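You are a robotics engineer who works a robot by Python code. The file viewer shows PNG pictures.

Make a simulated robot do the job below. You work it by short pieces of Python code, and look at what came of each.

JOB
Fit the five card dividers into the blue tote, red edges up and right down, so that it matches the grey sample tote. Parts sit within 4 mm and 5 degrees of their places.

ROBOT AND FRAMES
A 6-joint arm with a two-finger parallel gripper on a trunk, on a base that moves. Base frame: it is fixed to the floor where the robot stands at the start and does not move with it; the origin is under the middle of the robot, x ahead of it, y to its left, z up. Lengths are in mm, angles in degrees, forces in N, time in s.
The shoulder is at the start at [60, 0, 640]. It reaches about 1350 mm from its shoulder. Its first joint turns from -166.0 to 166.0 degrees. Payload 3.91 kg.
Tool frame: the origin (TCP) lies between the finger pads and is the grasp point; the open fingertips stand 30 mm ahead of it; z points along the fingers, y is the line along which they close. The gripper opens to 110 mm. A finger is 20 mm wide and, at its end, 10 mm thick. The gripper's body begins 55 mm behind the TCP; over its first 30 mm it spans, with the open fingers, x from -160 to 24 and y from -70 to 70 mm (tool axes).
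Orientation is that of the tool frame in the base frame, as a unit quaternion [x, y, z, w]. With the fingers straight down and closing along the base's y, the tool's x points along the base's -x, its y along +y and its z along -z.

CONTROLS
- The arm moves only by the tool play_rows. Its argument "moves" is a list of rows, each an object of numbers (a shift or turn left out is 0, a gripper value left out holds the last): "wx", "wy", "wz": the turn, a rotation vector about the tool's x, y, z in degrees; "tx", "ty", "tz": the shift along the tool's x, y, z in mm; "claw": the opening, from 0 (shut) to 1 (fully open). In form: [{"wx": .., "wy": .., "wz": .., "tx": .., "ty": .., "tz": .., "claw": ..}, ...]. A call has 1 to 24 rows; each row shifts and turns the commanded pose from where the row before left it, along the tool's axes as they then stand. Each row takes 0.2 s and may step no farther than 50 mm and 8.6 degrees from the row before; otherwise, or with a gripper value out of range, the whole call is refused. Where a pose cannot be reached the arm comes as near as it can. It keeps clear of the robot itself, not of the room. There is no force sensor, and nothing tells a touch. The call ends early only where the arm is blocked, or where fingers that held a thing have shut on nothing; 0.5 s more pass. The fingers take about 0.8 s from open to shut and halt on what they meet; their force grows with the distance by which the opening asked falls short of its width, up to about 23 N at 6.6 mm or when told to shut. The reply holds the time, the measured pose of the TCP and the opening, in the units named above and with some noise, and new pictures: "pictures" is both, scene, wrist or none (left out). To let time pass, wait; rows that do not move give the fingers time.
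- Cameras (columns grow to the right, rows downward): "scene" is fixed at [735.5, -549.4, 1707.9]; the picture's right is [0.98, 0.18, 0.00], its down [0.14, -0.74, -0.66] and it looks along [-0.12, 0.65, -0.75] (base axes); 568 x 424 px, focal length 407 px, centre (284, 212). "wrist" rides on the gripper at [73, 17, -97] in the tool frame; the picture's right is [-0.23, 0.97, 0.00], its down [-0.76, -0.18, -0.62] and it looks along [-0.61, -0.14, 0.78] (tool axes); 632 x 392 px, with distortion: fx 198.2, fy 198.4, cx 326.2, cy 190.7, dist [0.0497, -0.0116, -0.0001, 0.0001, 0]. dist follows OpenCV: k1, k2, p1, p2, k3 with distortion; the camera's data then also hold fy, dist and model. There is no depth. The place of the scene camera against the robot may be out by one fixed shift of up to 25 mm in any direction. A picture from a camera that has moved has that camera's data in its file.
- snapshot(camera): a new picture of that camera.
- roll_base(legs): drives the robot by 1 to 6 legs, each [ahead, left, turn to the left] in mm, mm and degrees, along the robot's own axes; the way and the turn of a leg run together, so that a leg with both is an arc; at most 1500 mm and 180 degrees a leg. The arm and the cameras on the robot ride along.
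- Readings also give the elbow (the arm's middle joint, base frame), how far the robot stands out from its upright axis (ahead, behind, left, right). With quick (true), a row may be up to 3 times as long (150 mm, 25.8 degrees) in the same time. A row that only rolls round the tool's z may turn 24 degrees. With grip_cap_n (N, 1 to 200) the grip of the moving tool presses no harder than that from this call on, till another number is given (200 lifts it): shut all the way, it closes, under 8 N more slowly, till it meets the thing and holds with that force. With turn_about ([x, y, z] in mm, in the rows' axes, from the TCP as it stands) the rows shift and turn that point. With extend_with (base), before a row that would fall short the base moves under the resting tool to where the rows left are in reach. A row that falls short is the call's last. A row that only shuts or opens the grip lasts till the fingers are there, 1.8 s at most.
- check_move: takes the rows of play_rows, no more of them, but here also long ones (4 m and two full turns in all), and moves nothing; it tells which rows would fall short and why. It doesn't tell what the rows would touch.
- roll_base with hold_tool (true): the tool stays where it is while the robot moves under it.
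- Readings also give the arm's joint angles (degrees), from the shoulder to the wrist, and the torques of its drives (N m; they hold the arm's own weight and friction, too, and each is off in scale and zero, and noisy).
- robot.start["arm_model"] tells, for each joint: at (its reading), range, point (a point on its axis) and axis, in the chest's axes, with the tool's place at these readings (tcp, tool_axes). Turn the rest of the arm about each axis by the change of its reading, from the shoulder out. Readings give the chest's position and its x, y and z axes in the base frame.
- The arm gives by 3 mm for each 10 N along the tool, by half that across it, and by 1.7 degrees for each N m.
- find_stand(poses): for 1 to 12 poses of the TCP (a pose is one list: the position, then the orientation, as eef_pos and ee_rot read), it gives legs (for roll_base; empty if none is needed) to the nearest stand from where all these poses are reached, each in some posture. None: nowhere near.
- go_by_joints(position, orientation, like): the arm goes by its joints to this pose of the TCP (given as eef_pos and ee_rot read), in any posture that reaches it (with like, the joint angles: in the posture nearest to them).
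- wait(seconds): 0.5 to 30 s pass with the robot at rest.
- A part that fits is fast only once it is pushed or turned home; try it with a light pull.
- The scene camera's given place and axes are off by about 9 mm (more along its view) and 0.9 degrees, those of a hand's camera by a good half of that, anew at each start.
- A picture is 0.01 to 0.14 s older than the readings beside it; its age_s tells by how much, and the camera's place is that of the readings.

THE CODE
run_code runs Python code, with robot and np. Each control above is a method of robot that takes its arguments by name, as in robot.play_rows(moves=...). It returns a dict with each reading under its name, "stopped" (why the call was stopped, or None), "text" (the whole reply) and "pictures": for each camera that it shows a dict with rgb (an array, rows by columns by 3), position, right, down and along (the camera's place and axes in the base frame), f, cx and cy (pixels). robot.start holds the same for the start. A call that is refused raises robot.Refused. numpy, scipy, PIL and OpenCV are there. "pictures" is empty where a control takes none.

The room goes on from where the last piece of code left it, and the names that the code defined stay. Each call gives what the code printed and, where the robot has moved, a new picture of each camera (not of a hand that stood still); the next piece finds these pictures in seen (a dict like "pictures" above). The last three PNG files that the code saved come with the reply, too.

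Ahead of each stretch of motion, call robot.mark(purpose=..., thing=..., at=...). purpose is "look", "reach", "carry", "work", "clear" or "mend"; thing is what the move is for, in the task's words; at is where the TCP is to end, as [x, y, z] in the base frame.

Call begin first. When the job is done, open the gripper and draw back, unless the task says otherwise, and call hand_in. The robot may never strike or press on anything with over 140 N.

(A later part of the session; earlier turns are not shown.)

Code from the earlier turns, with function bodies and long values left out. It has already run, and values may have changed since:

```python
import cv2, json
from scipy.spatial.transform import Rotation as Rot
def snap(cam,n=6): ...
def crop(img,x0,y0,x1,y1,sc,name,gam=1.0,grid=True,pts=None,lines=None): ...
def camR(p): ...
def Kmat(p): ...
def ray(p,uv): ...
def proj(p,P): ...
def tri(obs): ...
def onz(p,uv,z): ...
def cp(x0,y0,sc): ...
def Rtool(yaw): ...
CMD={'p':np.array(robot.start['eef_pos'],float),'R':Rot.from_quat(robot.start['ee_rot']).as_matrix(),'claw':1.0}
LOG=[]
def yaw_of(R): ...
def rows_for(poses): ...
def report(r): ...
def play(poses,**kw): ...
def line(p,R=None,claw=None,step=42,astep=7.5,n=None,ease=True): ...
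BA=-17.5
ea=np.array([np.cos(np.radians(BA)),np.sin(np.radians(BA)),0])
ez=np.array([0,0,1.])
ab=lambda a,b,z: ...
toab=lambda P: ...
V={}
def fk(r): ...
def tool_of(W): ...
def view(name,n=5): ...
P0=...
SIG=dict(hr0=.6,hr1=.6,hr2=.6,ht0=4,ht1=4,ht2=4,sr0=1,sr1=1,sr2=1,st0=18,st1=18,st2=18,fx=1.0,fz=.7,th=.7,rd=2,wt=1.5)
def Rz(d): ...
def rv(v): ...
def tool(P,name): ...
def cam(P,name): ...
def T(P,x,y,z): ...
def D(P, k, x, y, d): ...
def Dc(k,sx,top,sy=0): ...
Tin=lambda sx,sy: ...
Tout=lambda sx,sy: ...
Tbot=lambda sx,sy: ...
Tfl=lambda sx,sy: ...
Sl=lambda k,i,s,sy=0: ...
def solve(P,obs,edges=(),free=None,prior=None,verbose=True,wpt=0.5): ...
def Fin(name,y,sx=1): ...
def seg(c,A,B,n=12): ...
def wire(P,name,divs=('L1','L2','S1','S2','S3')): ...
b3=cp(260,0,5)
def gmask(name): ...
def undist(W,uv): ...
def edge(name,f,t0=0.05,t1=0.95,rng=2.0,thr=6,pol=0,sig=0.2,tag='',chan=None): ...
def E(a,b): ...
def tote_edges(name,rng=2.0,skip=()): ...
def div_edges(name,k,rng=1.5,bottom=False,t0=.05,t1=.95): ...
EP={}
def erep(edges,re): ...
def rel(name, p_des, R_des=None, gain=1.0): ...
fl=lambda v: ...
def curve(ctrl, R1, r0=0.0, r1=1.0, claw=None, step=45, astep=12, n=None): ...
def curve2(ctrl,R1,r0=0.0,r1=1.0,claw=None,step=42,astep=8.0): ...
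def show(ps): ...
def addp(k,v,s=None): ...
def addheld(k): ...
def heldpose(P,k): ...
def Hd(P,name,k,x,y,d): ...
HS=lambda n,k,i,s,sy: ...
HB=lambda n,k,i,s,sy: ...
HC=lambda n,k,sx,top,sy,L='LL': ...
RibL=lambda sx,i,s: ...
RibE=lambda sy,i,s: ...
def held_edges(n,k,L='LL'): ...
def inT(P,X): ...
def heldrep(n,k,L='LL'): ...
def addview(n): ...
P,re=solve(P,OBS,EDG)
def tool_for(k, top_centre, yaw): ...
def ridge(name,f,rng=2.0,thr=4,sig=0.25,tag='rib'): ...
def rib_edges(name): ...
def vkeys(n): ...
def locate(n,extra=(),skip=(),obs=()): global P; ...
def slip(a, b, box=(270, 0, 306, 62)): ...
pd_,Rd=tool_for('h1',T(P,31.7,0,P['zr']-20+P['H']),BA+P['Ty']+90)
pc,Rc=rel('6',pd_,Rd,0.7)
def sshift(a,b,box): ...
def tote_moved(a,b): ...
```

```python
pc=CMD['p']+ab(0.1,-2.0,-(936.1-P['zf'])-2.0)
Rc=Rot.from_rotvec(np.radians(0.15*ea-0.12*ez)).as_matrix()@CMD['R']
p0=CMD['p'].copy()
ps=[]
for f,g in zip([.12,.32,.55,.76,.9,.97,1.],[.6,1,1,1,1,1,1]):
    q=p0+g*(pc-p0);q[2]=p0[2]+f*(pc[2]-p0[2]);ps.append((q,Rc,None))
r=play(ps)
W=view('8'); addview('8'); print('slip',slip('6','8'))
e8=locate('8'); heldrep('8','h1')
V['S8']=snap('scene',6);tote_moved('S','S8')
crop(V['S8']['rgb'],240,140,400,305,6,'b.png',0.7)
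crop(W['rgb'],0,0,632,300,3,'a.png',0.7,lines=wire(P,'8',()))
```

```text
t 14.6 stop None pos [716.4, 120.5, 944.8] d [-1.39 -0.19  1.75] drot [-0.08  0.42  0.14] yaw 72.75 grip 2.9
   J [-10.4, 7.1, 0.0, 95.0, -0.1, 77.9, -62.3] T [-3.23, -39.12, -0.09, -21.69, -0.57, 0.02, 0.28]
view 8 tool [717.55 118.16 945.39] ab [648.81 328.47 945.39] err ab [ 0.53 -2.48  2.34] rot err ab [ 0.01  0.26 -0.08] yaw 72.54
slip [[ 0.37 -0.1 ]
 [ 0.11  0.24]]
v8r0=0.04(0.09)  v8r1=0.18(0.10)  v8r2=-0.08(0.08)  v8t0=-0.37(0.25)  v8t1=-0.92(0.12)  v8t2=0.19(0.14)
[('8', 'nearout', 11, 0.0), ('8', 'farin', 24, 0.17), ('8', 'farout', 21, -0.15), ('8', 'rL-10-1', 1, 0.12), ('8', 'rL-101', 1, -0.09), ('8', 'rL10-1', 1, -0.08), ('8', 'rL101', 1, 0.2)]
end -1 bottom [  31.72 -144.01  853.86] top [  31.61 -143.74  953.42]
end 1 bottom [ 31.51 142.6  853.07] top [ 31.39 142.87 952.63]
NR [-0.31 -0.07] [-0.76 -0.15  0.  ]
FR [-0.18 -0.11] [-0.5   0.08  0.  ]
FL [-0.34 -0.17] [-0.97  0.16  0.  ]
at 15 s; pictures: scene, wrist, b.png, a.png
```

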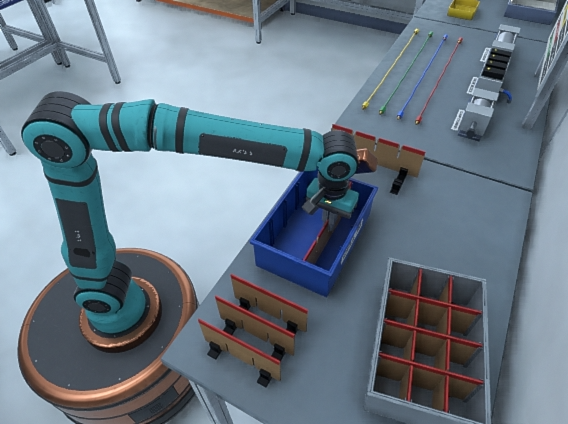

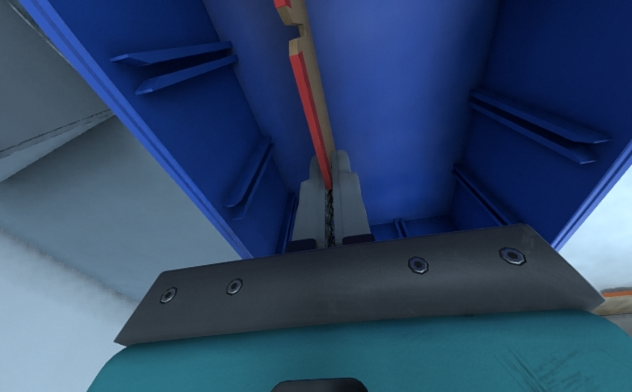

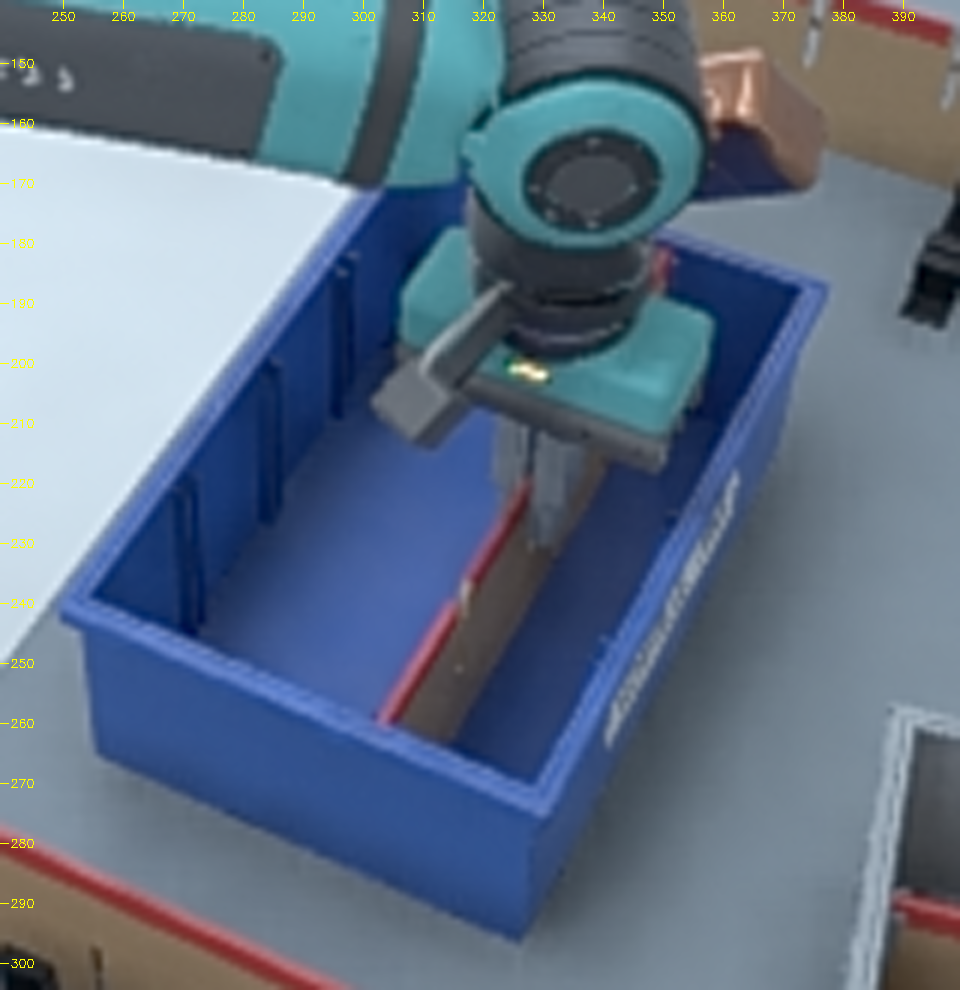

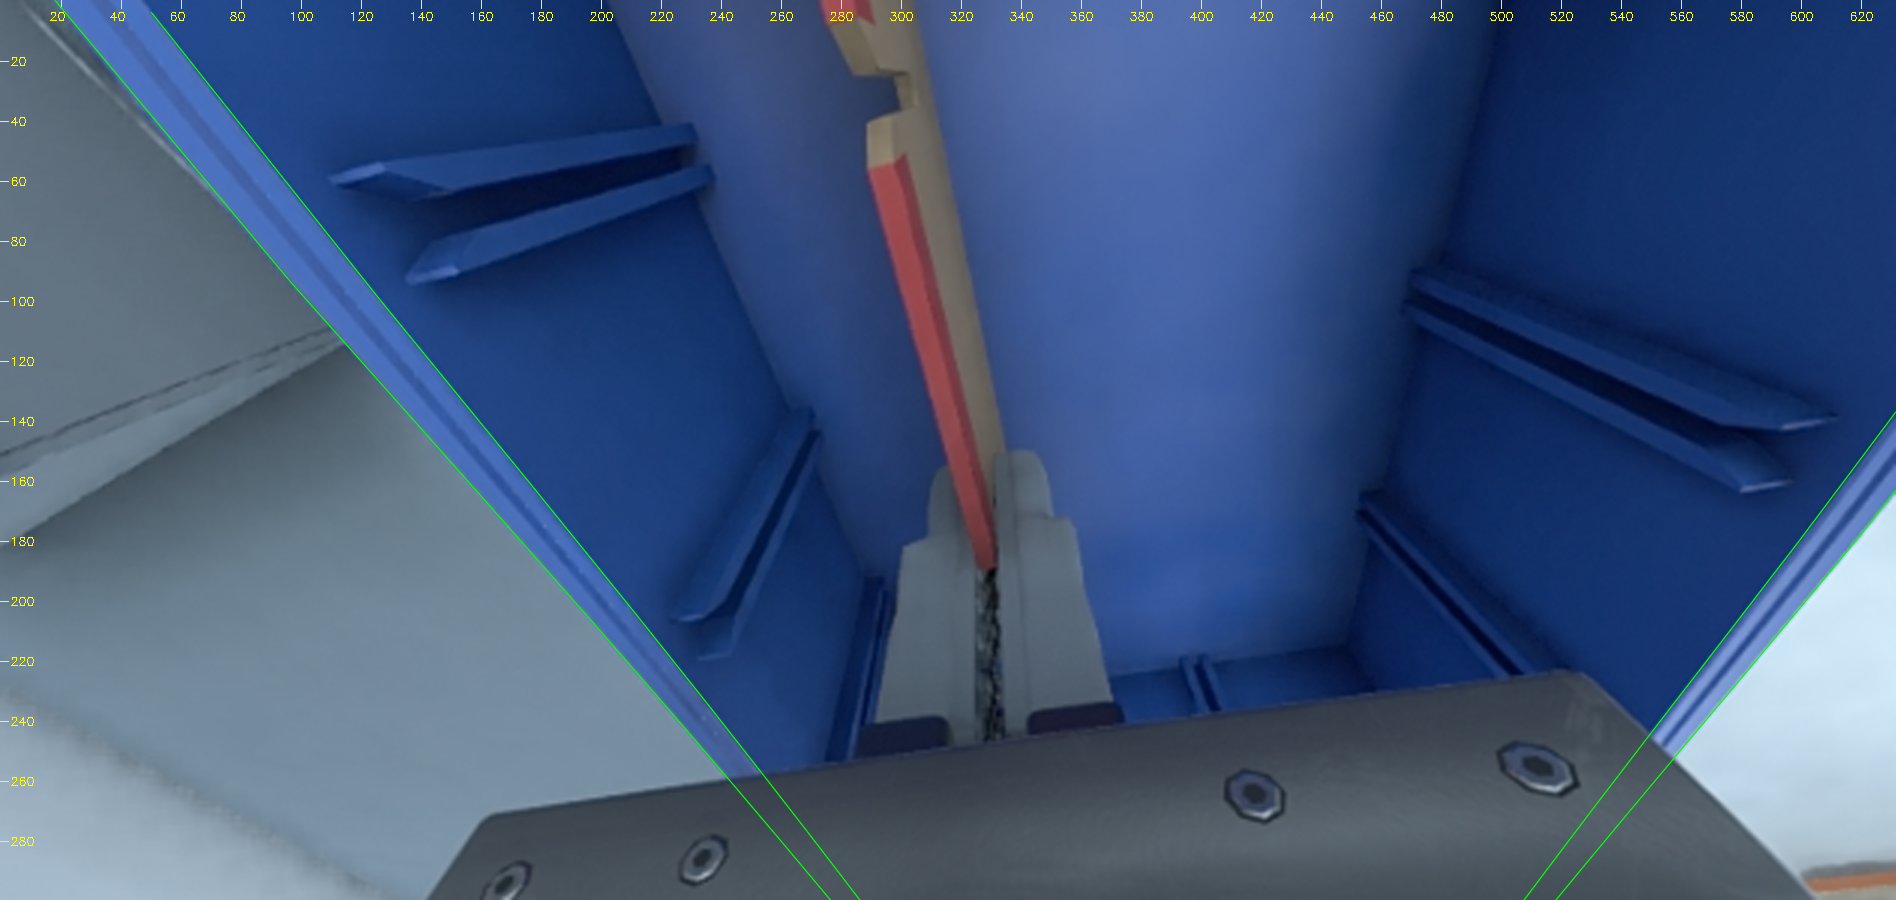

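```python
PB=dict(P)
P['Ta']-=0.75;P0['Ta']=P['Ta']
ERR=np.array([-1.0,-1.4,0.3])
up=CMD['p']+ab(0,0,62)
robot.mark(purpose='clear',thing='first long card divider',at=fl(up))
r=play([(CMD['p'].copy(),CMD['R'],26/110)]+line(up,n=2))
hov=D(P,'L2',0,0,-48)-ab(*ERR)
a=CMD['p']+ab(0,25,30); b=hov+ab(0,-12,32)
ps=curve2([(a,(30,60)),(b,(60,28)),(hov,0)],Rtool(BA),r0=0.02,r1=0.97); show(ps)
robot.mark(purpose='reach',thing='second long card divider',at=fl(D(P,'L2',0,0,7)))
r=play(ps)
W=view('9'); addview('9'); V['S9']=snap('scene',8);tote_moved('S','S9')
crop(V['S9']['rgb'],240,140,400,305,6,'b.png',0.7)
crop(W['rgb'],260,0,400,260,5,'a.png',0.7,pts=[proj(cam(P,'9'),Sl('L2',i,s,-1)(P))[0] for i in(-1,0,1) for s in(-1,1)])
```

```text
t 16.7 stop None pos [718.1, 120.1, 1005.0] d [ 0.31 -0.59 -0.05] drot [-0.1   0.26  0.14] yaw 72.75 grip 25.8
   J [-10.4, 6.9, 0.0, 89.0, -0.2, 84.2, -62.3] T [-2.84, -42.39, -0.2, -25.96, -0.66, 0.09, 0.33]
[ 648.27  341.52 1016.83] 70.9 | [ 648.27  366.18 1029.24] 64.9 | [ 648.25  397.03 1034.29] 57.4 | [ 648.23  426.3  1034.86] 49.7 | [ 648.21  453.11 1034.8 ] 42.3 | [ 648.2   480.2  1034.72] 34.5 | [ 648.18  506.15 1034.66] 27.0 | [ 648.17  532.1  1034.59] 19.5 | [ 648.15  558.4  1034.52] 12.0 | [ 648.13  586.01 1034.45] 4.5 | [ 648.11  615.28 1034.17] -3.2 | [ 648.1   646.23 1029.81] -10.6 | [ 648.08  670.36 1016.  ] -16.6 | [ 648.08  677.18 1002.25] -17.5 | 14
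t 20.3 stop None pos [821.9, 452.6, 1004.0] d [0.18 1.65 1.75] drot [-0.17  0.37  0.14] yaw -17.36 grip 25.8
   J [-30.7, 30.2, 0.0, 55.9, 0.1, 94.0, 48.0] T [-2.64, -71.93, -0.15, -25.02, -0.87, -0.07, 0.28]
view 9 tool [ 822.69  451.41 1003.93] ab [ 648.87  677.91 1003.93] err ab [0.79 0.73 1.68] rot err ab [-0.16  0.33  0.15] yaw -17.35
NR [-0.34 -0.04] [-0.78 -0.28  0.  ]
FR [-0.12 -0.11] [-0.38  0.13  0.  ]
FL [-0.18 -0.19] [-0.64  0.42  0.  ]
at 20 s; pictures: scene, wrist, b.png, a.png
```

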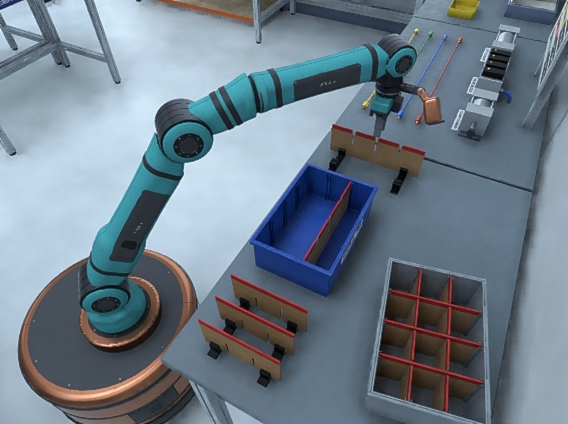

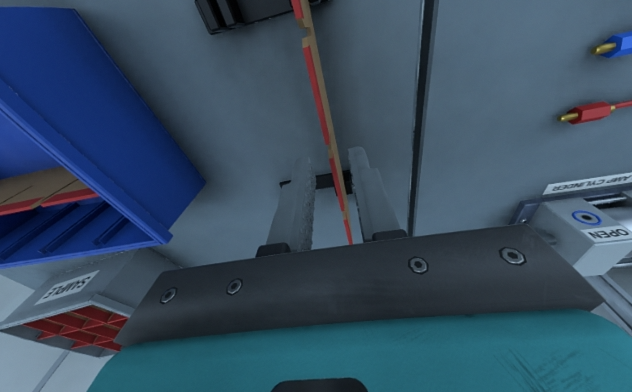

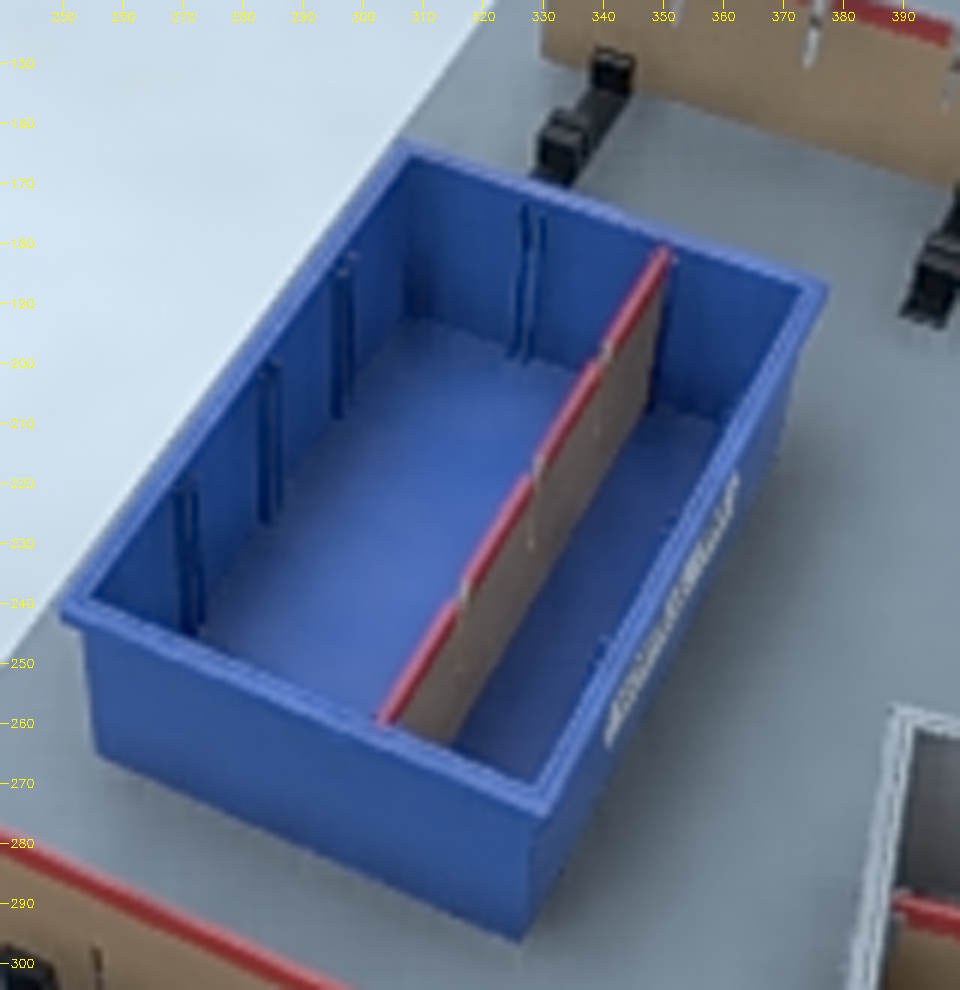

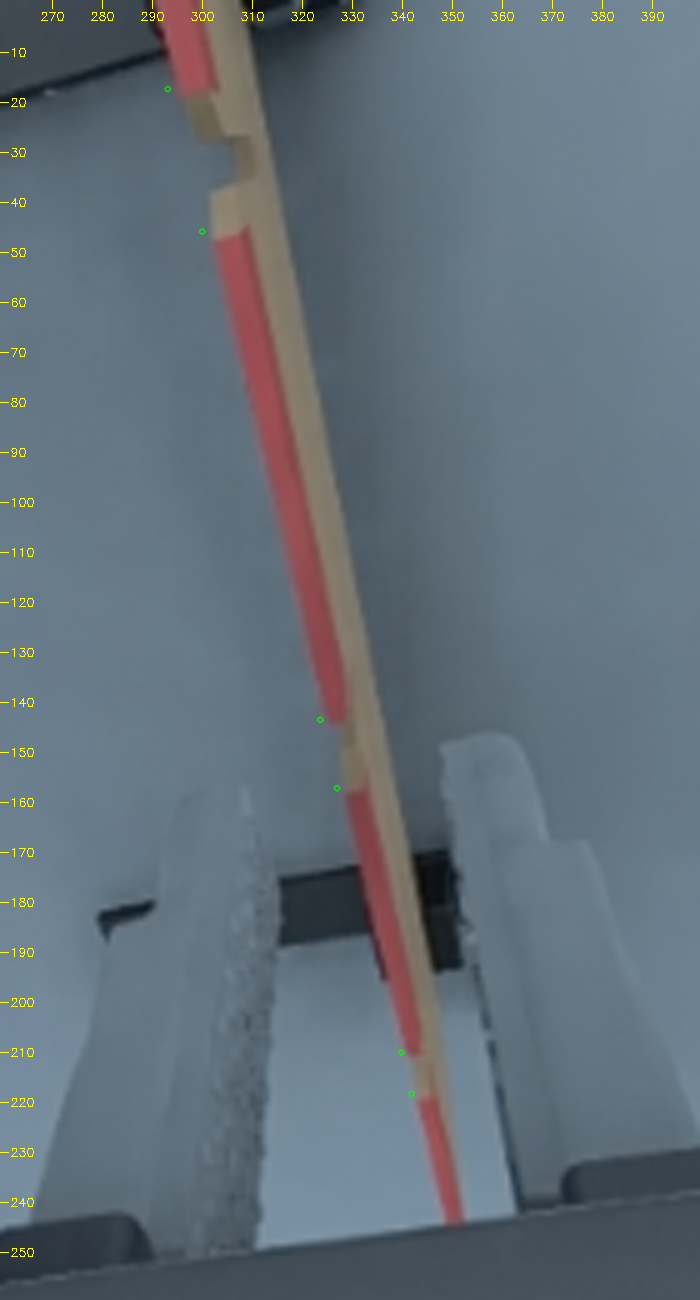

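```python
o9=[('9',Sl('L2',-1,-1,-1),b3(181,98)),('9',Sl('L2',-1,1,-1),b3(213,240)),('9',Sl('L2',0,-1,-1),b3(328,726)),('9',Sl('L2',0,1,-1),b3(345,792)),('9',Sl('L2',1,-1,-1),b3(408,1056)),('9',Sl('L2',1,1,-1),b3(418,1098))]
P,_=solve(P,o9,free=vkeys('9'))
e9=div_edges('9','L2',bottom=True)+tote_edges('9')
P,re=solve(P,o9,e9,free=vkeys('9'));erep(e9,re)
def verr(n):
    p,R=tool(P,n);c=V[n]['cmd'];e=toab(p-c['p']);w=toab(np.degrees(Rot.from_matrix(R@c['R'].T).as_rotvec()))
    print(n,'true',toab(p),'err',e,'rot',w,'yaw %.2f'%yaw_of(R),'z axis',toab(R[:,2])*57.3);return e,w
for n in '0123456789'[1:]: verr(n)
e,w=verr('9')
pg=D(P,'L2',0,0,7)
pc=pg-ab(*(0.5*e+0.5*np.array([-0.3,-1.4,0.6]))); Rc=rv(-ab(*(0.5*w+0.5*np.array([-.05,.15,0]))))@Rtool(BA)
print(toab(pc-CMD['p']))
r=play(line(pc,Rc,n=3)+[(pc,Rc,0.0)])
W=view('10'); addview('10'); print('slip',slip('6','10'))
```

```text
v9r0=0.01(0.15)  v9r1=0.02(0.14)  v9r2=0.01(0.11)  v9t0=-1.28(0.19)  v9t1=-0.77(0.20)  v9t2=-0.37(0.41)
rms 0.12262666027104425 []
v9r0=-0.02(0.05)  v9r1=-0.51(0.12)  v9r2=-0.07(0.05)  v9t0=-1.65(0.19)  v9t1=-0.56(0.10)  v9t2=-0.75(0.31)
rms 0.25373437675398614 []
[('9', 'L2top', 31, 0.06), ('9', 'L2bot', 42, 0.03), ('9', 'farin', 36, 0.02), ('9', 'farout', 34, -0.06), ('9', 'leftbot', 35, -0.0)]
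1 true [ 420.02  570.   1187.51] err [-1.37 -1.14  1.29] rot [0.09 0.04 0.13] yaw -8.98 z axis [  0.14   0.27 -57.3 ]
2 true [ 553.75  593.41 1101.49] err [-1.25 -1.59  1.49] rot [0.23 0.15 0.18] yaw -15.32 z axis [ -0.16   0.23 -57.3 ]
3 true [ 647.01  605.55 1003.51] err [-2.09 -1.54 -0.35] rot [0.01 0.22 0.13] yaw -17.17 z axis [ -0.22   0.01 -57.3 ]
4 true [649.46 605.61 946.66] err [-0.54 -1.59 -0.14] rot [-0.14  0.07 -0.13] yaw -17.75 z axis [  0.05  -0.15 -57.3 ]
5 true [ 650.    323.55 1063.78] err [ 0.27 -4.53  1.88] rot [0.06 0.16 0.01] yaw 72.46 z axis [ -0.16   0.06 -57.3 ]
6 true [ 649.03  327.59 1051.43] err [ 0.75 -5.01  1.04] rot [ 0.17  0.3  -0.22] yaw 72.37 z axis [ -0.16   0.03 -57.3 ]
7 true [ 648.37  329.96 1028.22] err [ 0.19 -2.98  1.01] rot [-0.22  0.11  0.07] yaw 72.81 z axis [  0.07  -0.44 -57.3 ]
8 true [648.73 327.48 945.57] err [ 0.46 -3.47  2.53] rot [-0.17  0.22  0.  ] yaw 72.62 z axis [ -0.04  -0.25 -57.3 ]
9 true [ 647.47  676.88 1003.18] err [-0.61 -0.3   0.93] rot [-0.14 -0.18  0.22] yaw -17.28 z axis [  0.18  -0.14 -57.3 ]
9 true [ 647.47  676.88 1003.18] err [-0.61 -0.3   0.93] rot [-0.14 -0.18  0.22] yaw -17.28 z axis [  0.18  -0.14 -57.3 ]
[ -0.54  -0.58 -55.47]
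t 21.8 stop None pos [819.9, 450.4, 948.5] d [-1.12 -0.16  1.72] drot [ 0.   -0.11  0.25] yaw -17.36 grip 2.7
   J [-30.6, 29.1, 0.0, 63.3, 0.0, 87.2, 48.0] T [-1.12, -70.17, -0.13, -25.52, -1.4, 0.11, 0.28]
view 10 tool [820.49 448.34 948.53] ab [647.7  674.31 948.53] err ab [ 0.16 -2.28  1.75] rot err ab [-0.01  0.02  0.24] yaw -17.37
slip [[ 2.69  5.14]
 [ 0.43 -0.05]]
at 22 s; pictures: scene, wrist
```

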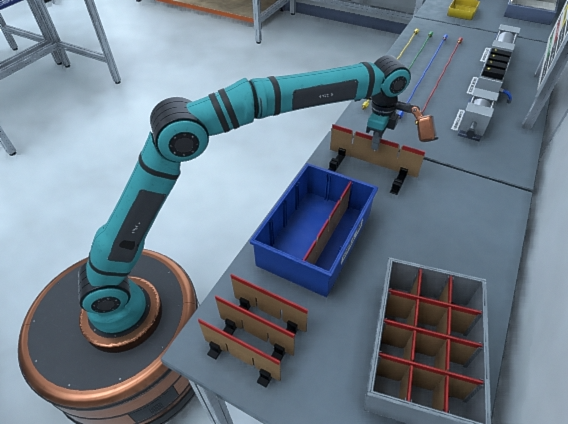

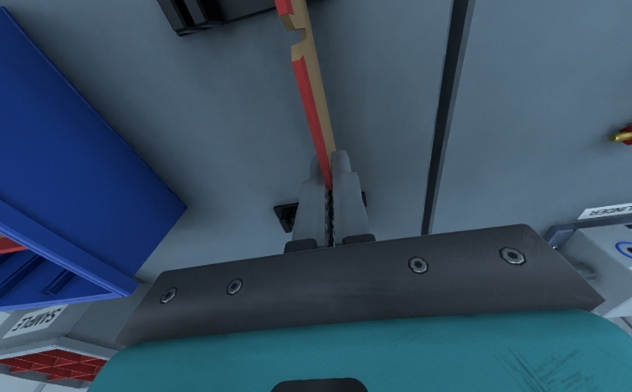

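```python
addheld('h2')
for k in('y','r0','r2'): P['h2'+k]=P['h1'+k]
P['h2x']=0.3;P['h2z']=-6.4
ET=np.array([0.4,-3.3,1.1]);WT=np.array([-0.03,0.2,0])
pd_,Rd=tool_for('h2',T(P,-31.7,0,P['zr']+11+P['H']),BA+P['Ty']+90)
hov=pd_-ab(*ET);Rc=rv(-ab(*WT))@Rd
up=CMD['p'].copy();up[2]=1088; ov=hov.copy();ov[2]=1088
ps=curve2([(up,(60,70)),(ov,(55,24)),(hov,0)],Rc,r0=0.17,r1=0.96)
show(ps)
robot.mark(purpose='carry',thing='second long card divider',at=fl(T(P,-31.7,0,947)))
r=play(ps)
W=view('11'); addview('11'); print('slip',slip('10','11'))
e11=locate('11');verr('11')
crop(W['rgb'],260,0,350,200,8,'a.png',0.6)
```

```text
[647.54 676.59 963.09] -17.6 | [647.54 676.59 994.9 ] -17.6 | [ 647.49  676.32 1035.06] -16.6 | [ 644.97  662.49 1070.  ] -9.0 | [ 639.51  632.51 1085.59] -1.2 | [ 633.97  602.05 1088.  ] 6.3 | [ 628.64  572.8  1088.  ] 13.9 | [ 623.27  543.3  1088.  ] 21.7 | [ 618.11  514.96 1088.  ] 29.3 | [ 613.04  487.07 1088.  ] 36.8 | [ 607.75  458.01 1088.  ] 44.4 | [ 602.19  427.5  1088.  ] 52.1 | [ 596.43  395.83 1088.  ] 59.7 | [ 590.04  360.74 1086.59] 67.3 | [ 584.97  332.91 1074.31] 72.6 | [ 584.38  329.66 1059.2 ] 72.6 | 16
t 25.9 stop None pos [654.7, 139.8, 1059.8] d [-1.76  1.13  0.6 ] drot [0.16 0.07 0.02] yaw 72.59 grip 2.7
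   J [-13.2, 1.2, 0.0, 89.8, 0.1, 88.7, -59.4] T [-3.08, -34.12, -0.08, -25.28, -0.53, -0.08, 0.34]
view 11 tool [ 655.17  137.53 1060.62] ab [ 583.5   328.18 1060.62] err ab [-0.89 -1.48  1.42] rot err ab [0.13 0.07 0.02] yaw 72.60
slip [[-0.58  0.31]
 [ 0.01  0.04]]
v11r0=-0.11(0.10)  v11r1=-0.08(0.07)  v11r2=-0.05(0.04)  v11t0=0.78(0.26)  v11t1=-0.73(0.19)  v11t2=-0.07(0.16)
[('11', 'nearin', 38, -0.11), ('11', 'nearout', 37, 0.04), ('11', 'farin', 46, 0.13), ('11', 'farout', 45, -0.02), ('11', 'leftin', 10, -0.02), ('11', 'leftout', 8, 0.31), ('11', 'rL-10-1', 1, 0.19), ('11', 'rL-11-1', 1, 0.14), ('11', 'rL-1-11', 1, -0.08), ('11', 'rL-101', 1, 0.01), ('11', 'rL-111', 1, -0.14), ('11', 'rL1-1-1', 1, 0.01), ('11', 'rL10-1', 1, -0.08), ('11', 'rL1-11', 1, 0.2), ('11', 'rL101', 1, 0.09)]
11 true [ 584.46  327.72 1060.54] err [ 0.08 -1.94  1.34] rot [0.21 0.18 0.07] yaw 72.65 z axis [ -0.09   0.24 -57.3 ]
at 26 s; pictures: scene, wrist, a.png
```

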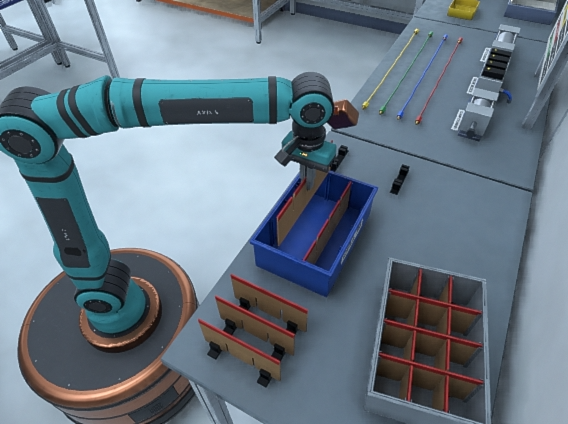

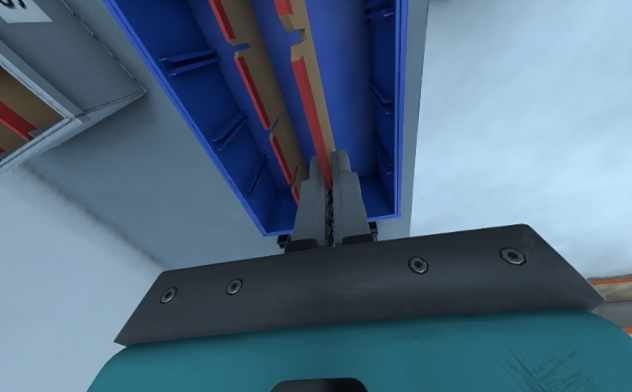

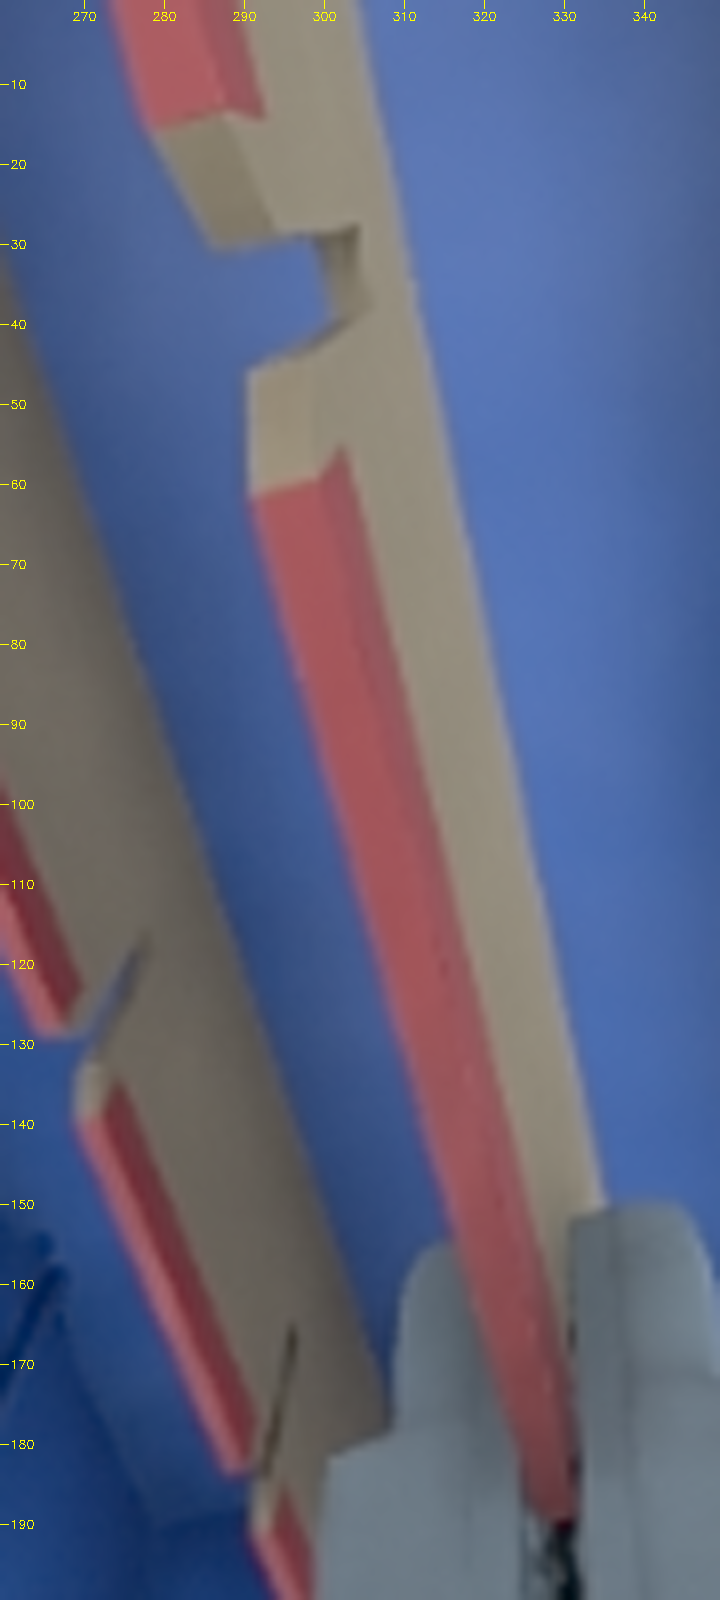

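```python
A=cp(260,0,8);n='11';k='h2'
hk=lambda k:[k+s for s in('x','y','z','r0','r1','r2')]
o11=[(n,HS(n,k,-1,-1,-1),A(149,131)),(n,HS(n,k,-1,-1,1),A(223,110)),(n,HS(n,k,-1,1,-1),A(248,497)),(n,HS(n,k,-1,1,1),A(319,479)),(n,HB(n,k,-1,-1,1),A(359,224)),(n,HB(n,k,-1,1,1),A(376,308)),(n,HS(n,k,0,-1,0),A(558,1520),1.0)]
eh=held_edges(n,k)
P0['h2z']=-6.4;SIG['h2z']=1
P,re=solve(P,o11,eh,free=hk(k));erep(eh,re);heldrep(n,k)
```

```text
h2x=0.14(0.06)  h2y=-0.09(0.13)  h2z=-6.10(0.52)  h2r0=0.08(0.07)  h2r1=0.10(0.17)  h2r2=0.13(0.11)
rms 0.2559477868281962 []
[('11', 'htop', 19, 0.08), ('11', 'hbot', 35, 0.04)]
end -1 bottom [ -32.18 -141.56  966.72] top [ -32.16 -141.8  1066.28]
end 1 bottom [-31.96 145.05 967.44] top [ -31.94  144.8  1067.  ]
at 26 s; pictures: none, as the robot has not moved
```

```python
pc=CMD['p']+ab(0.3,-1.8,-7.5)
r=play([(CMD['p']+ab(0.3,-1.8,-4.5),CMD['R'],None),(pc,CMD['R'],None)])
W=view('12'); addview('12'); print('slip',slip('11','12'))
e12=locate('12');verr('12');heldrep('12','h2')
off=inT(P,Hd(P,'12','h2',0,0,P['H']));print(off)
if abs(off[1])<0.6 and abs(off[0]+31.7)<1:
    r=play(line(CMD['p']+ab(0,-0.5*off[1],-22),n=4,ease=False))
    W=view('13'); addview('13'); print('slip',slip('11','13'))
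    e13=locate('13');verr('13');heldrep('13','h2')
```

```text
t 26.9 stop None pos [655.4, 136.9, 1051.5] d [-0.81  0.04 -0.2 ] drot [0.16 0.07 0.02] yaw 72.59 grip 2.7
   J [-13.0, 1.1, 0.0, 90.8, 0.1, 87.8, -59.6] T [-2.95, -34.81, -0.12, -26.27, -0.67, 0.07, 0.33]
view 12 tool [ 654.5   136.17 1051.67] ab [ 583.26  326.67 1051.67] err ab [-1.42 -1.18 -0.03] rot err ab [-0.04  0.16 -0.02] yaw 72.55
slip [[-0.06 -0.06]
 [-0.02  0.07]]
v12r0=-0.02(0.09)  v12r1=-0.20(0.07)  v12r2=-0.09(0.04)  v12t0=1.22(0.22)  v12t1=-1.33(0.18)  v12t2=0.50(0.15)
[('12', 'nearin', 38, -0.14), ('12', 'nearout', 37, 0.1), ('12', 'farin', 46, 0.16), ('12', 'farout', 45, -0.08), ('12', 'leftin', 10, -0.02), ('12', 'leftout', 8, 0.24), ('12', 'rL-10-1', 1, 0.18), ('12', 'rL-11-1', 1, 0.1), ('12', 'rL-1-11', 1, -0.08), ('12', 'rL-101', 1, -0.02), ('12', 'rL-111', 1, -0.07), ('12', 'rL1-1-1', 1, 0.03), ('12', 'rL10-1', 1, -0.24), ('12', 'rL11-1', 1, -0.21), ('12', 'rL1-11', 1, 0.23), ('12', 'rL101', 1, 0.05), ('12', 'rL111', 1, 0.32)]
12 true [ 584.82  325.78 1052.18] err [ 0.14 -2.08  0.48] rot [0.16 0.18 0.07] yaw 72.65 z axis [ -0.08   0.19 -57.3 ]
end -1 bottom [ -31.82 -143.58  958.48] top [ -31.8  -143.74 1058.04]
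end 1 bottom [-31.6  143.03 958.95] top [ -31.59  142.87 1058.51]
[-31.71  -0.27 958.71]
t 28.1 stop None pos [655.3, 136.3, 1030.3] d [-0.95 -0.69  0.6 ] drot [0.16 0.07 0.02] yaw 72.59 grip 2.7
   J [-12.9, 1.1, 0.0, 93.0, 0.1, 85.6, -59.7] T [-2.48, -35.52, -0.17, -25.68, -0.55, -0.05, 0.29]
view 13 tool [ 655.81  135.83 1031.08] ab [ 584.61  326.75 1031.08] err ab [-0.08 -1.24  1.38] rot err ab [-0.03  0.15  0.07] yaw 72.64
slip [[ 0.03 -0.03]
 [-0.01  0.12]]
v13r0=0.00(0.09)  v13r1=-0.14(0.07)  v13r2=0.01(0.04)  v13t0=0.35(0.19)  v13t1=-1.61(0.15)  v13t2=0.73(0.13)
[('13', 'nearin', 37, -0.14), ('13', 'nearout', 36, 0.1), ('13', 'farin', 46, 0.16), ('13', 'farout', 45, -0.1), ('13', 'leftin', 10, 0.06), ('13', 'rL-10-1', 1, 0.13), ('13', 'rL-11-1', 1, -0.11), ('13', 'rL-1-11', 1, -0.12), ('13', 'rL-101', 1, 0.06), ('13', 'rL-111', 1, 0.11), ('13', 'rL1-1-1', 1, 0.05), ('13', 'rL10-1', 1, -0.13), ('13', 'rL11-1', 1, 0.1), ('13', 'rL1-11', 1, 0.13), ('13', 'rL101', 1, -0.09), ('13', 'rL111', 1, -0.12)]
13 true [ 585.42  325.32 1031.81] err [ 0.74 -2.67  2.12] rot [0.11 0.15 0.05] yaw 72.63 z axis [ -0.06   0.14 -57.3 ]
end -1 bottom [ -31.22 -144.13  938.27] top [ -31.25 -144.19 1037.83]
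end 1 bottom [-30.91 142.47 938.44] top [ -30.94  142.41 1038.  ]
at 28 s; pictures: scene, wrist
```

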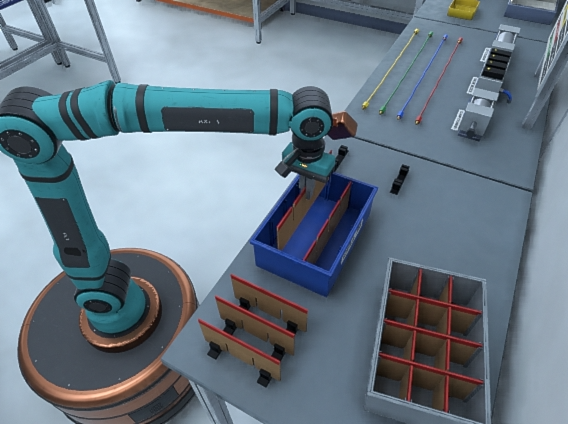

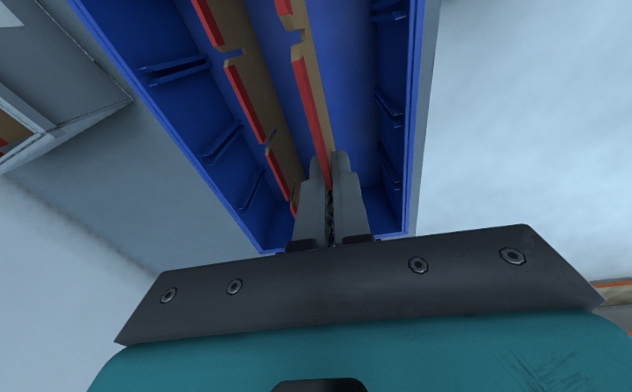

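```python
def down(d,R=None):
    p0=CMD['p'].copy();pc=p0+d;ps=[]
    for f,g in zip([.12,.32,.55,.76,.9,.97,1.],[.6,1,1,1,1,1,1]):
        q=p0+g*(pc-p0);q[2]=p0[2]+f*(pc[2]-p0[2]);ps.append((q,CMD['R'] if R is None else R,None))
    return play(ps)
r=down(ab(-0.2,0.5,-86))
W=view('14'); addview('14'); print('slip',slip('11','14'))
e14=locate('14'); verr('14');heldrep('14','h2')
V['S14']=snap('scene',6);tote_moved('S','S14')
crop(V['S14']['rgb'],240,140,400,305,6,'b.png',0.7)
crop(W['rgb'],0,0,632,300,3,'a.png',0.7,lines=wire(P,'14',()))
```

```text
t 29.9 stop None pos [655.5, 138.2, 947.1] d [-0.71  0.67  3.4 ] drot [-0.03 -0.06  0.02] yaw 72.59 grip 2.7
   J [-13.1, 1.7, 0.0, 101.2, -0.1, 76.8, -59.6] T [-2.7, -33.06, -0.2, -23.18, -0.53, 0.11, 0.36]
view 14 tool [656.34 136.32 947.37] ab [584.97 327.37 947.37] err ab [ 0.49 -1.12  3.68] rot err ab [-0.01 -0.06 -0.  ] yaw 72.57
slip [[-0.12 -0.05]
 [-0.03  0.17]]
v14r0=-0.15(0.09)  v14r1=0.06(0.08)  v14r2=-0.01(0.06)  v14t0=-0.35(0.11)  v14t1=-0.63(0.15)  v14t2=-0.15(0.13)
[('14', 'nearin', 13, -0.63), ('14', 'nearout', 18, 0.3), ('14', 'farin', 19, -0.0), ('14', 'farout', 16, 0.07), ('14', 'rL-10-1', 1, 0.02), ('14', 'rL-101', 1, -0.1), ('14', 'rL10-1', 1, -0.19), ('14', 'rL1-11', 1, 0.14), ('14', 'rL101', 1, -0.22)]
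14 true [584.83 326.67 947.23] err [ 0.35 -1.82  3.53] rot [-0.07  0.09  0.01] yaw 72.58 z axis [  0.01  -0.04 -57.3 ]
end -1 bottom [ -31.83 -143.07  854.12] top [ -31.97 -142.82  953.68]
end 1 bottom [-31.28 143.54 853.42] top [-31.42 143.78 952.98]
NR [-0.07  0.06] [-0.05 -0.21  0.  ]
FR [ 0.07 -0.03] [0.11 0.14 0.  ]
FL [-0.15  0.06] [-0.26 -0.38  0.  ]
at 30 s; pictures: scene, wrist, b.png, a.png
```

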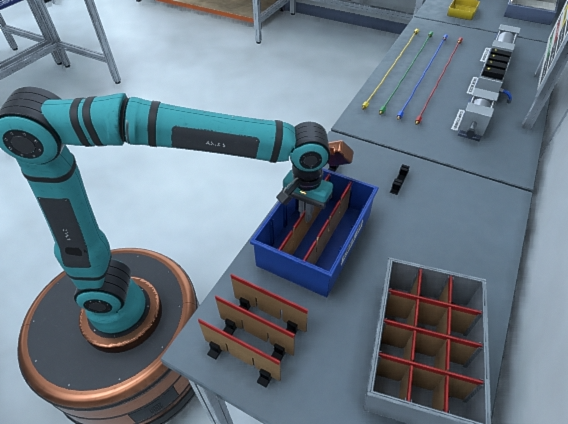

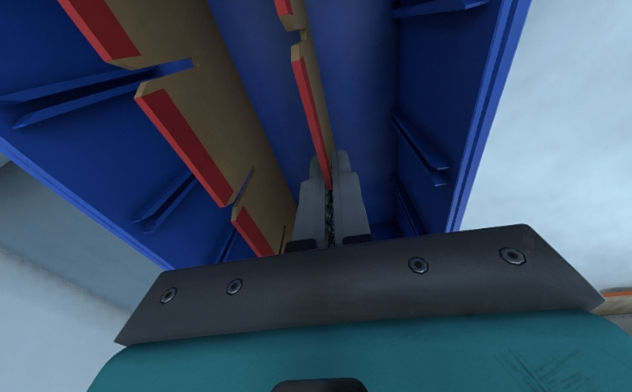

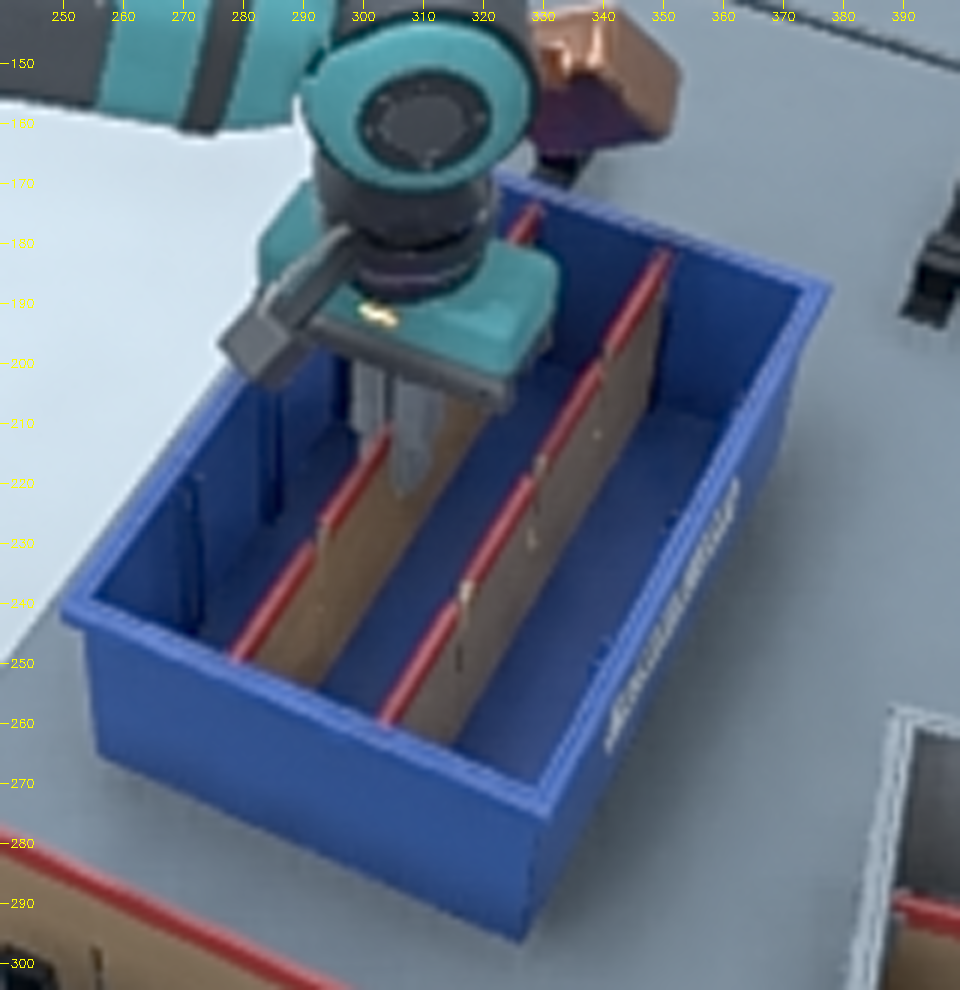

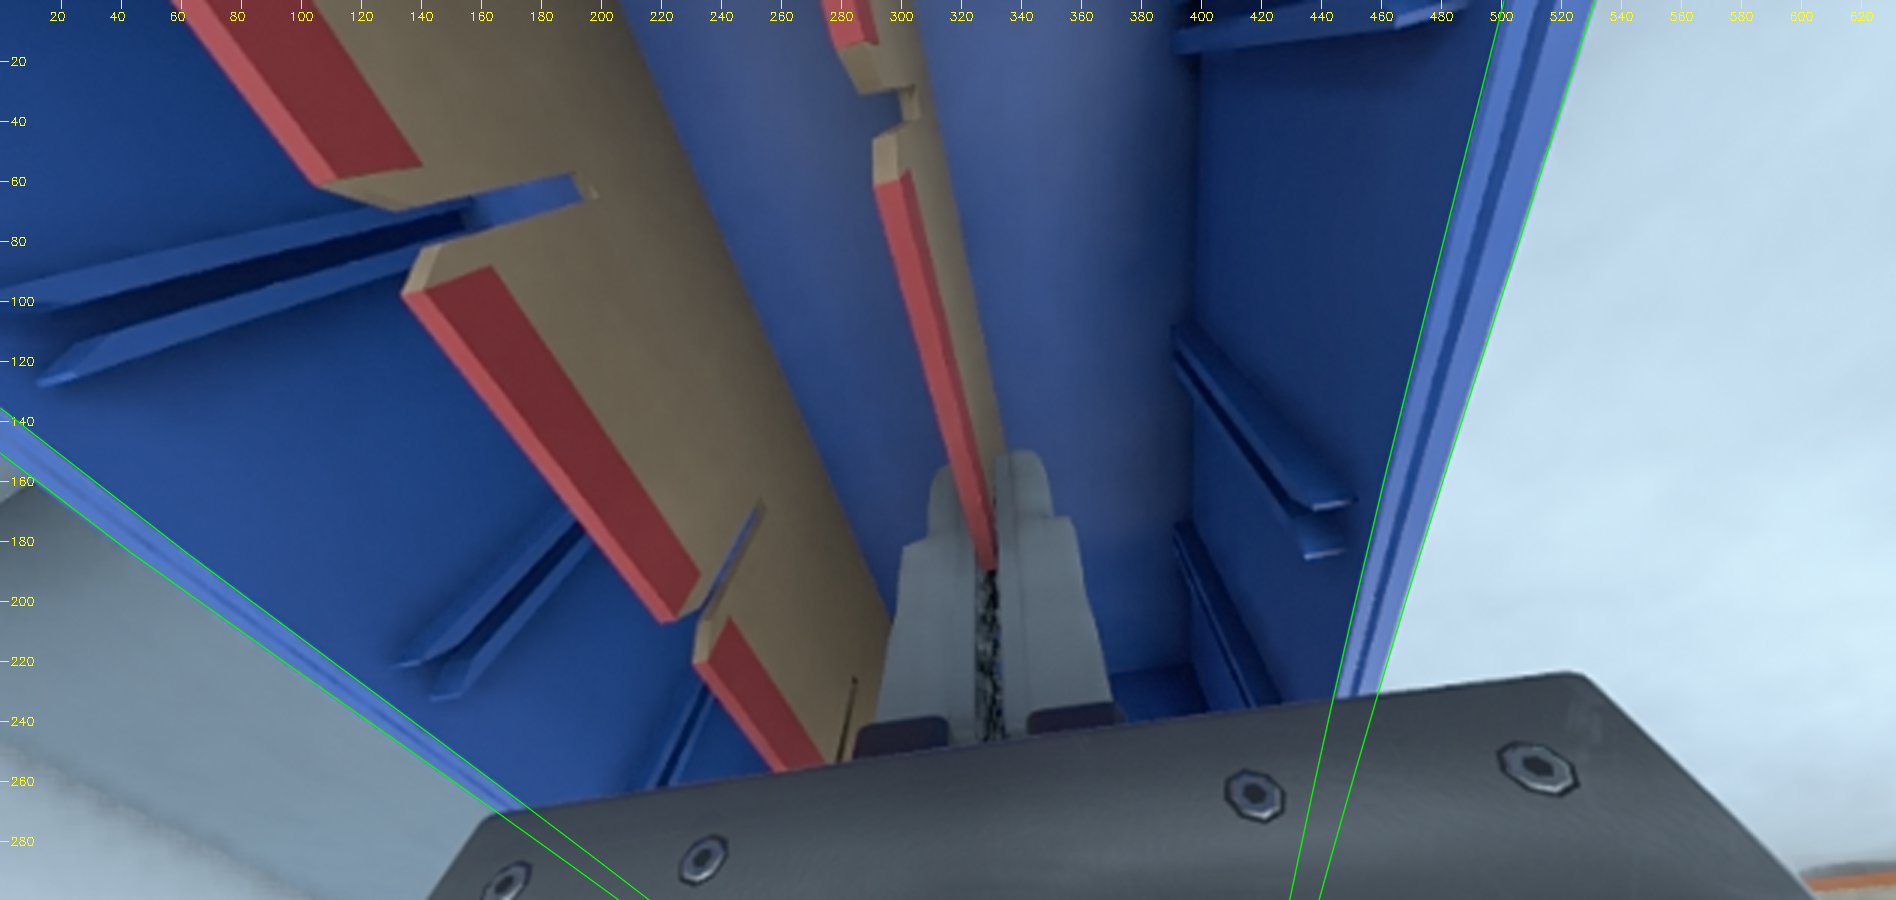

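```python
P['Ta']+=0.6;P0['Ta']=P['Ta']
up=CMD['p']+ab(0,0,62)
robot.mark(purpose='clear',thing='second long card divider',at=fl(up))
r=play([(CMD['p'].copy(),CMD['R'],26/110)]+line(up,n=2))
ES=np.array([0.2,-2.4,1.0]);GO=-13
hov=D(P,'S3',GO,0,-48)-ab(*ES)
a=CMD['p']+ab(2,-25,28); b=hov+ab(0,12,30)
ps=curve2([(a,(30,60)),(b,(60,28)),(hov,0)],rv(-ab(0,0.12,0.05))@Rtool(BA),r0=0.02,r1=0.97); show(ps)
robot.mark(purpose='reach',thing='first short card divider',at=fl(D(P,'S3',GO,0,7)))
r=play(ps)
W=view('15'); addview('15'); V['S15']=snap('scene',8);tote_moved('S','S15')
crop(V['S15']['rgb'],240,140,400,305,6,'b.png',0.7)
crop(W['rgb'],0,0,632,300,3,'a.png',0.7,lines=wire(P,'15',('S1','S2','S3')))
crop(W['rgb'],260,0,400,260,5,'c.png',0.7)
```

```text
t 31.2 stop None pos [655.4, 138.0, 1006.6] d [-0.81  0.47  0.9 ] drot [0.07 0.   0.02] yaw 72.59 grip 25.7
   J [-13.1, 1.1, 0.0, 95.5, -0.1, 83.1, -59.5] T [-2.64, -34.27, -0.25, -25.73, -0.72, 0.04, 0.34]
[ 585.18  319.75 1014.98] 70.6 | [ 586.6   302.61 1024.99] 64.6 | [ 588.43  280.88 1030.67] 57.1 | [ 590.19  260.16 1032.78] 49.6 | [ 591.91  240.05 1033.05] 42.0 | [ 593.5   221.47 1032.87] 34.7 | [ 595.12  202.56 1032.67] 27.2 | [ 596.74  183.65 1032.48] 19.7 | [ 598.38  164.47 1032.29] 12.2 | [ 600.05  144.87 1032.01] 4.8 | [ 601.78  124.02 1030.21] -2.7 | [ 603.47  102.12 1024.58] -10.2 | [ 604.5    85.61 1013.29] -16.1 | [ 604.63   79.34 1001.55] -17.6 | 14
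t 35.2 stop None pos [600.8, -106.5, 1003.3] d [ 0.29 -0.35  1.75] drot [0.15 0.1  0.3 ] yaw -17.25 grip 25.7
   J [11.1, -4.5, 0.0, 101.9, 0.0, 82.4, 6.2] T [-2.96, -26.56, -0.12, -25.97, -0.88, -0.08, 0.35]
view 15 tool [ 601.95 -108.11 1003.4 ] ab [ 606.6   77.9 1003.4] err ab [ 1.96 -1.43  1.85] rot err ab [0.06 0.03 0.15] yaw -17.40
Traceback (most recent call last):
  File "code26", line 12, in <module>
    W=view('15'); addview('15'); V['S15']=snap('scene',8);tote_moved('S','S15')
                                                          ~~~~~~~~~~^^^^^^^^^^^
  File "code18", line 9, in tote_moved
    d=sshift(a,b,box);c=cam(P,'S');q=np.array([(box[0]+box[2])/2,(box[1]+box[3])/2])
  File "code18", line 6, in sshift
    m=np.eye(2,3,dtype=np.float32);cc,m=cv2.findTransformECC(f(a),f(b),m,cv2.MOTION_TRANSLATION,(3,100,1e-6),None,3);return m[:,2]
                                        ~~~~~~~~~~~~~~~~~~~~^^^^^^^^^^^^^^^^^^^^^^^^^^^^^^^^^^^^^^^^^^^^^^^^^^^^^^^^
cv2.error: OpenCV(4.12.0) /io/opencv/modules/video/src/ecc.cpp:589: error: (-7:Iterations do not converge) The algorithm stopped before its convergence. The correlation is going to be minimized. Images may be uncorrelated or non-overlapped in function 'findTransformECC'
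at 35 s; pictures: scene, wrist
```

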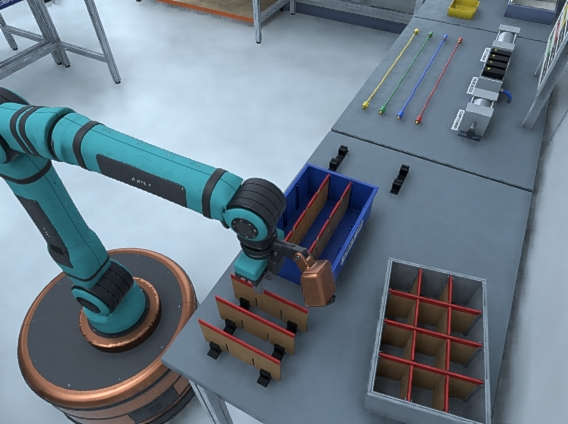

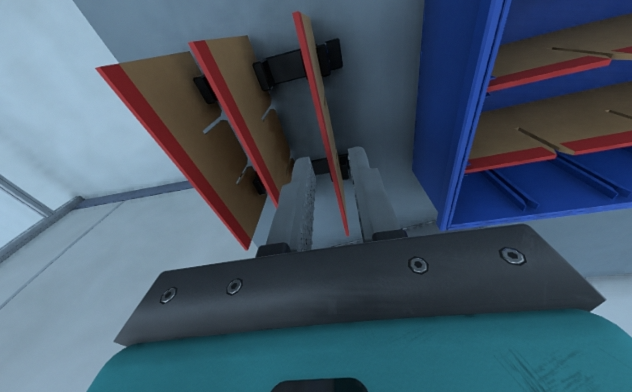

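```python
crop(W['rgb'],0,0,632,300,3,'a.png',0.7,lines=wire(P,'15',('S1','S2','S3')))
crop(W['rgb'],80,0,380,260,6,'c.png',0.7)
```

```text
at 35 s; pictures: a.png, c.png
```

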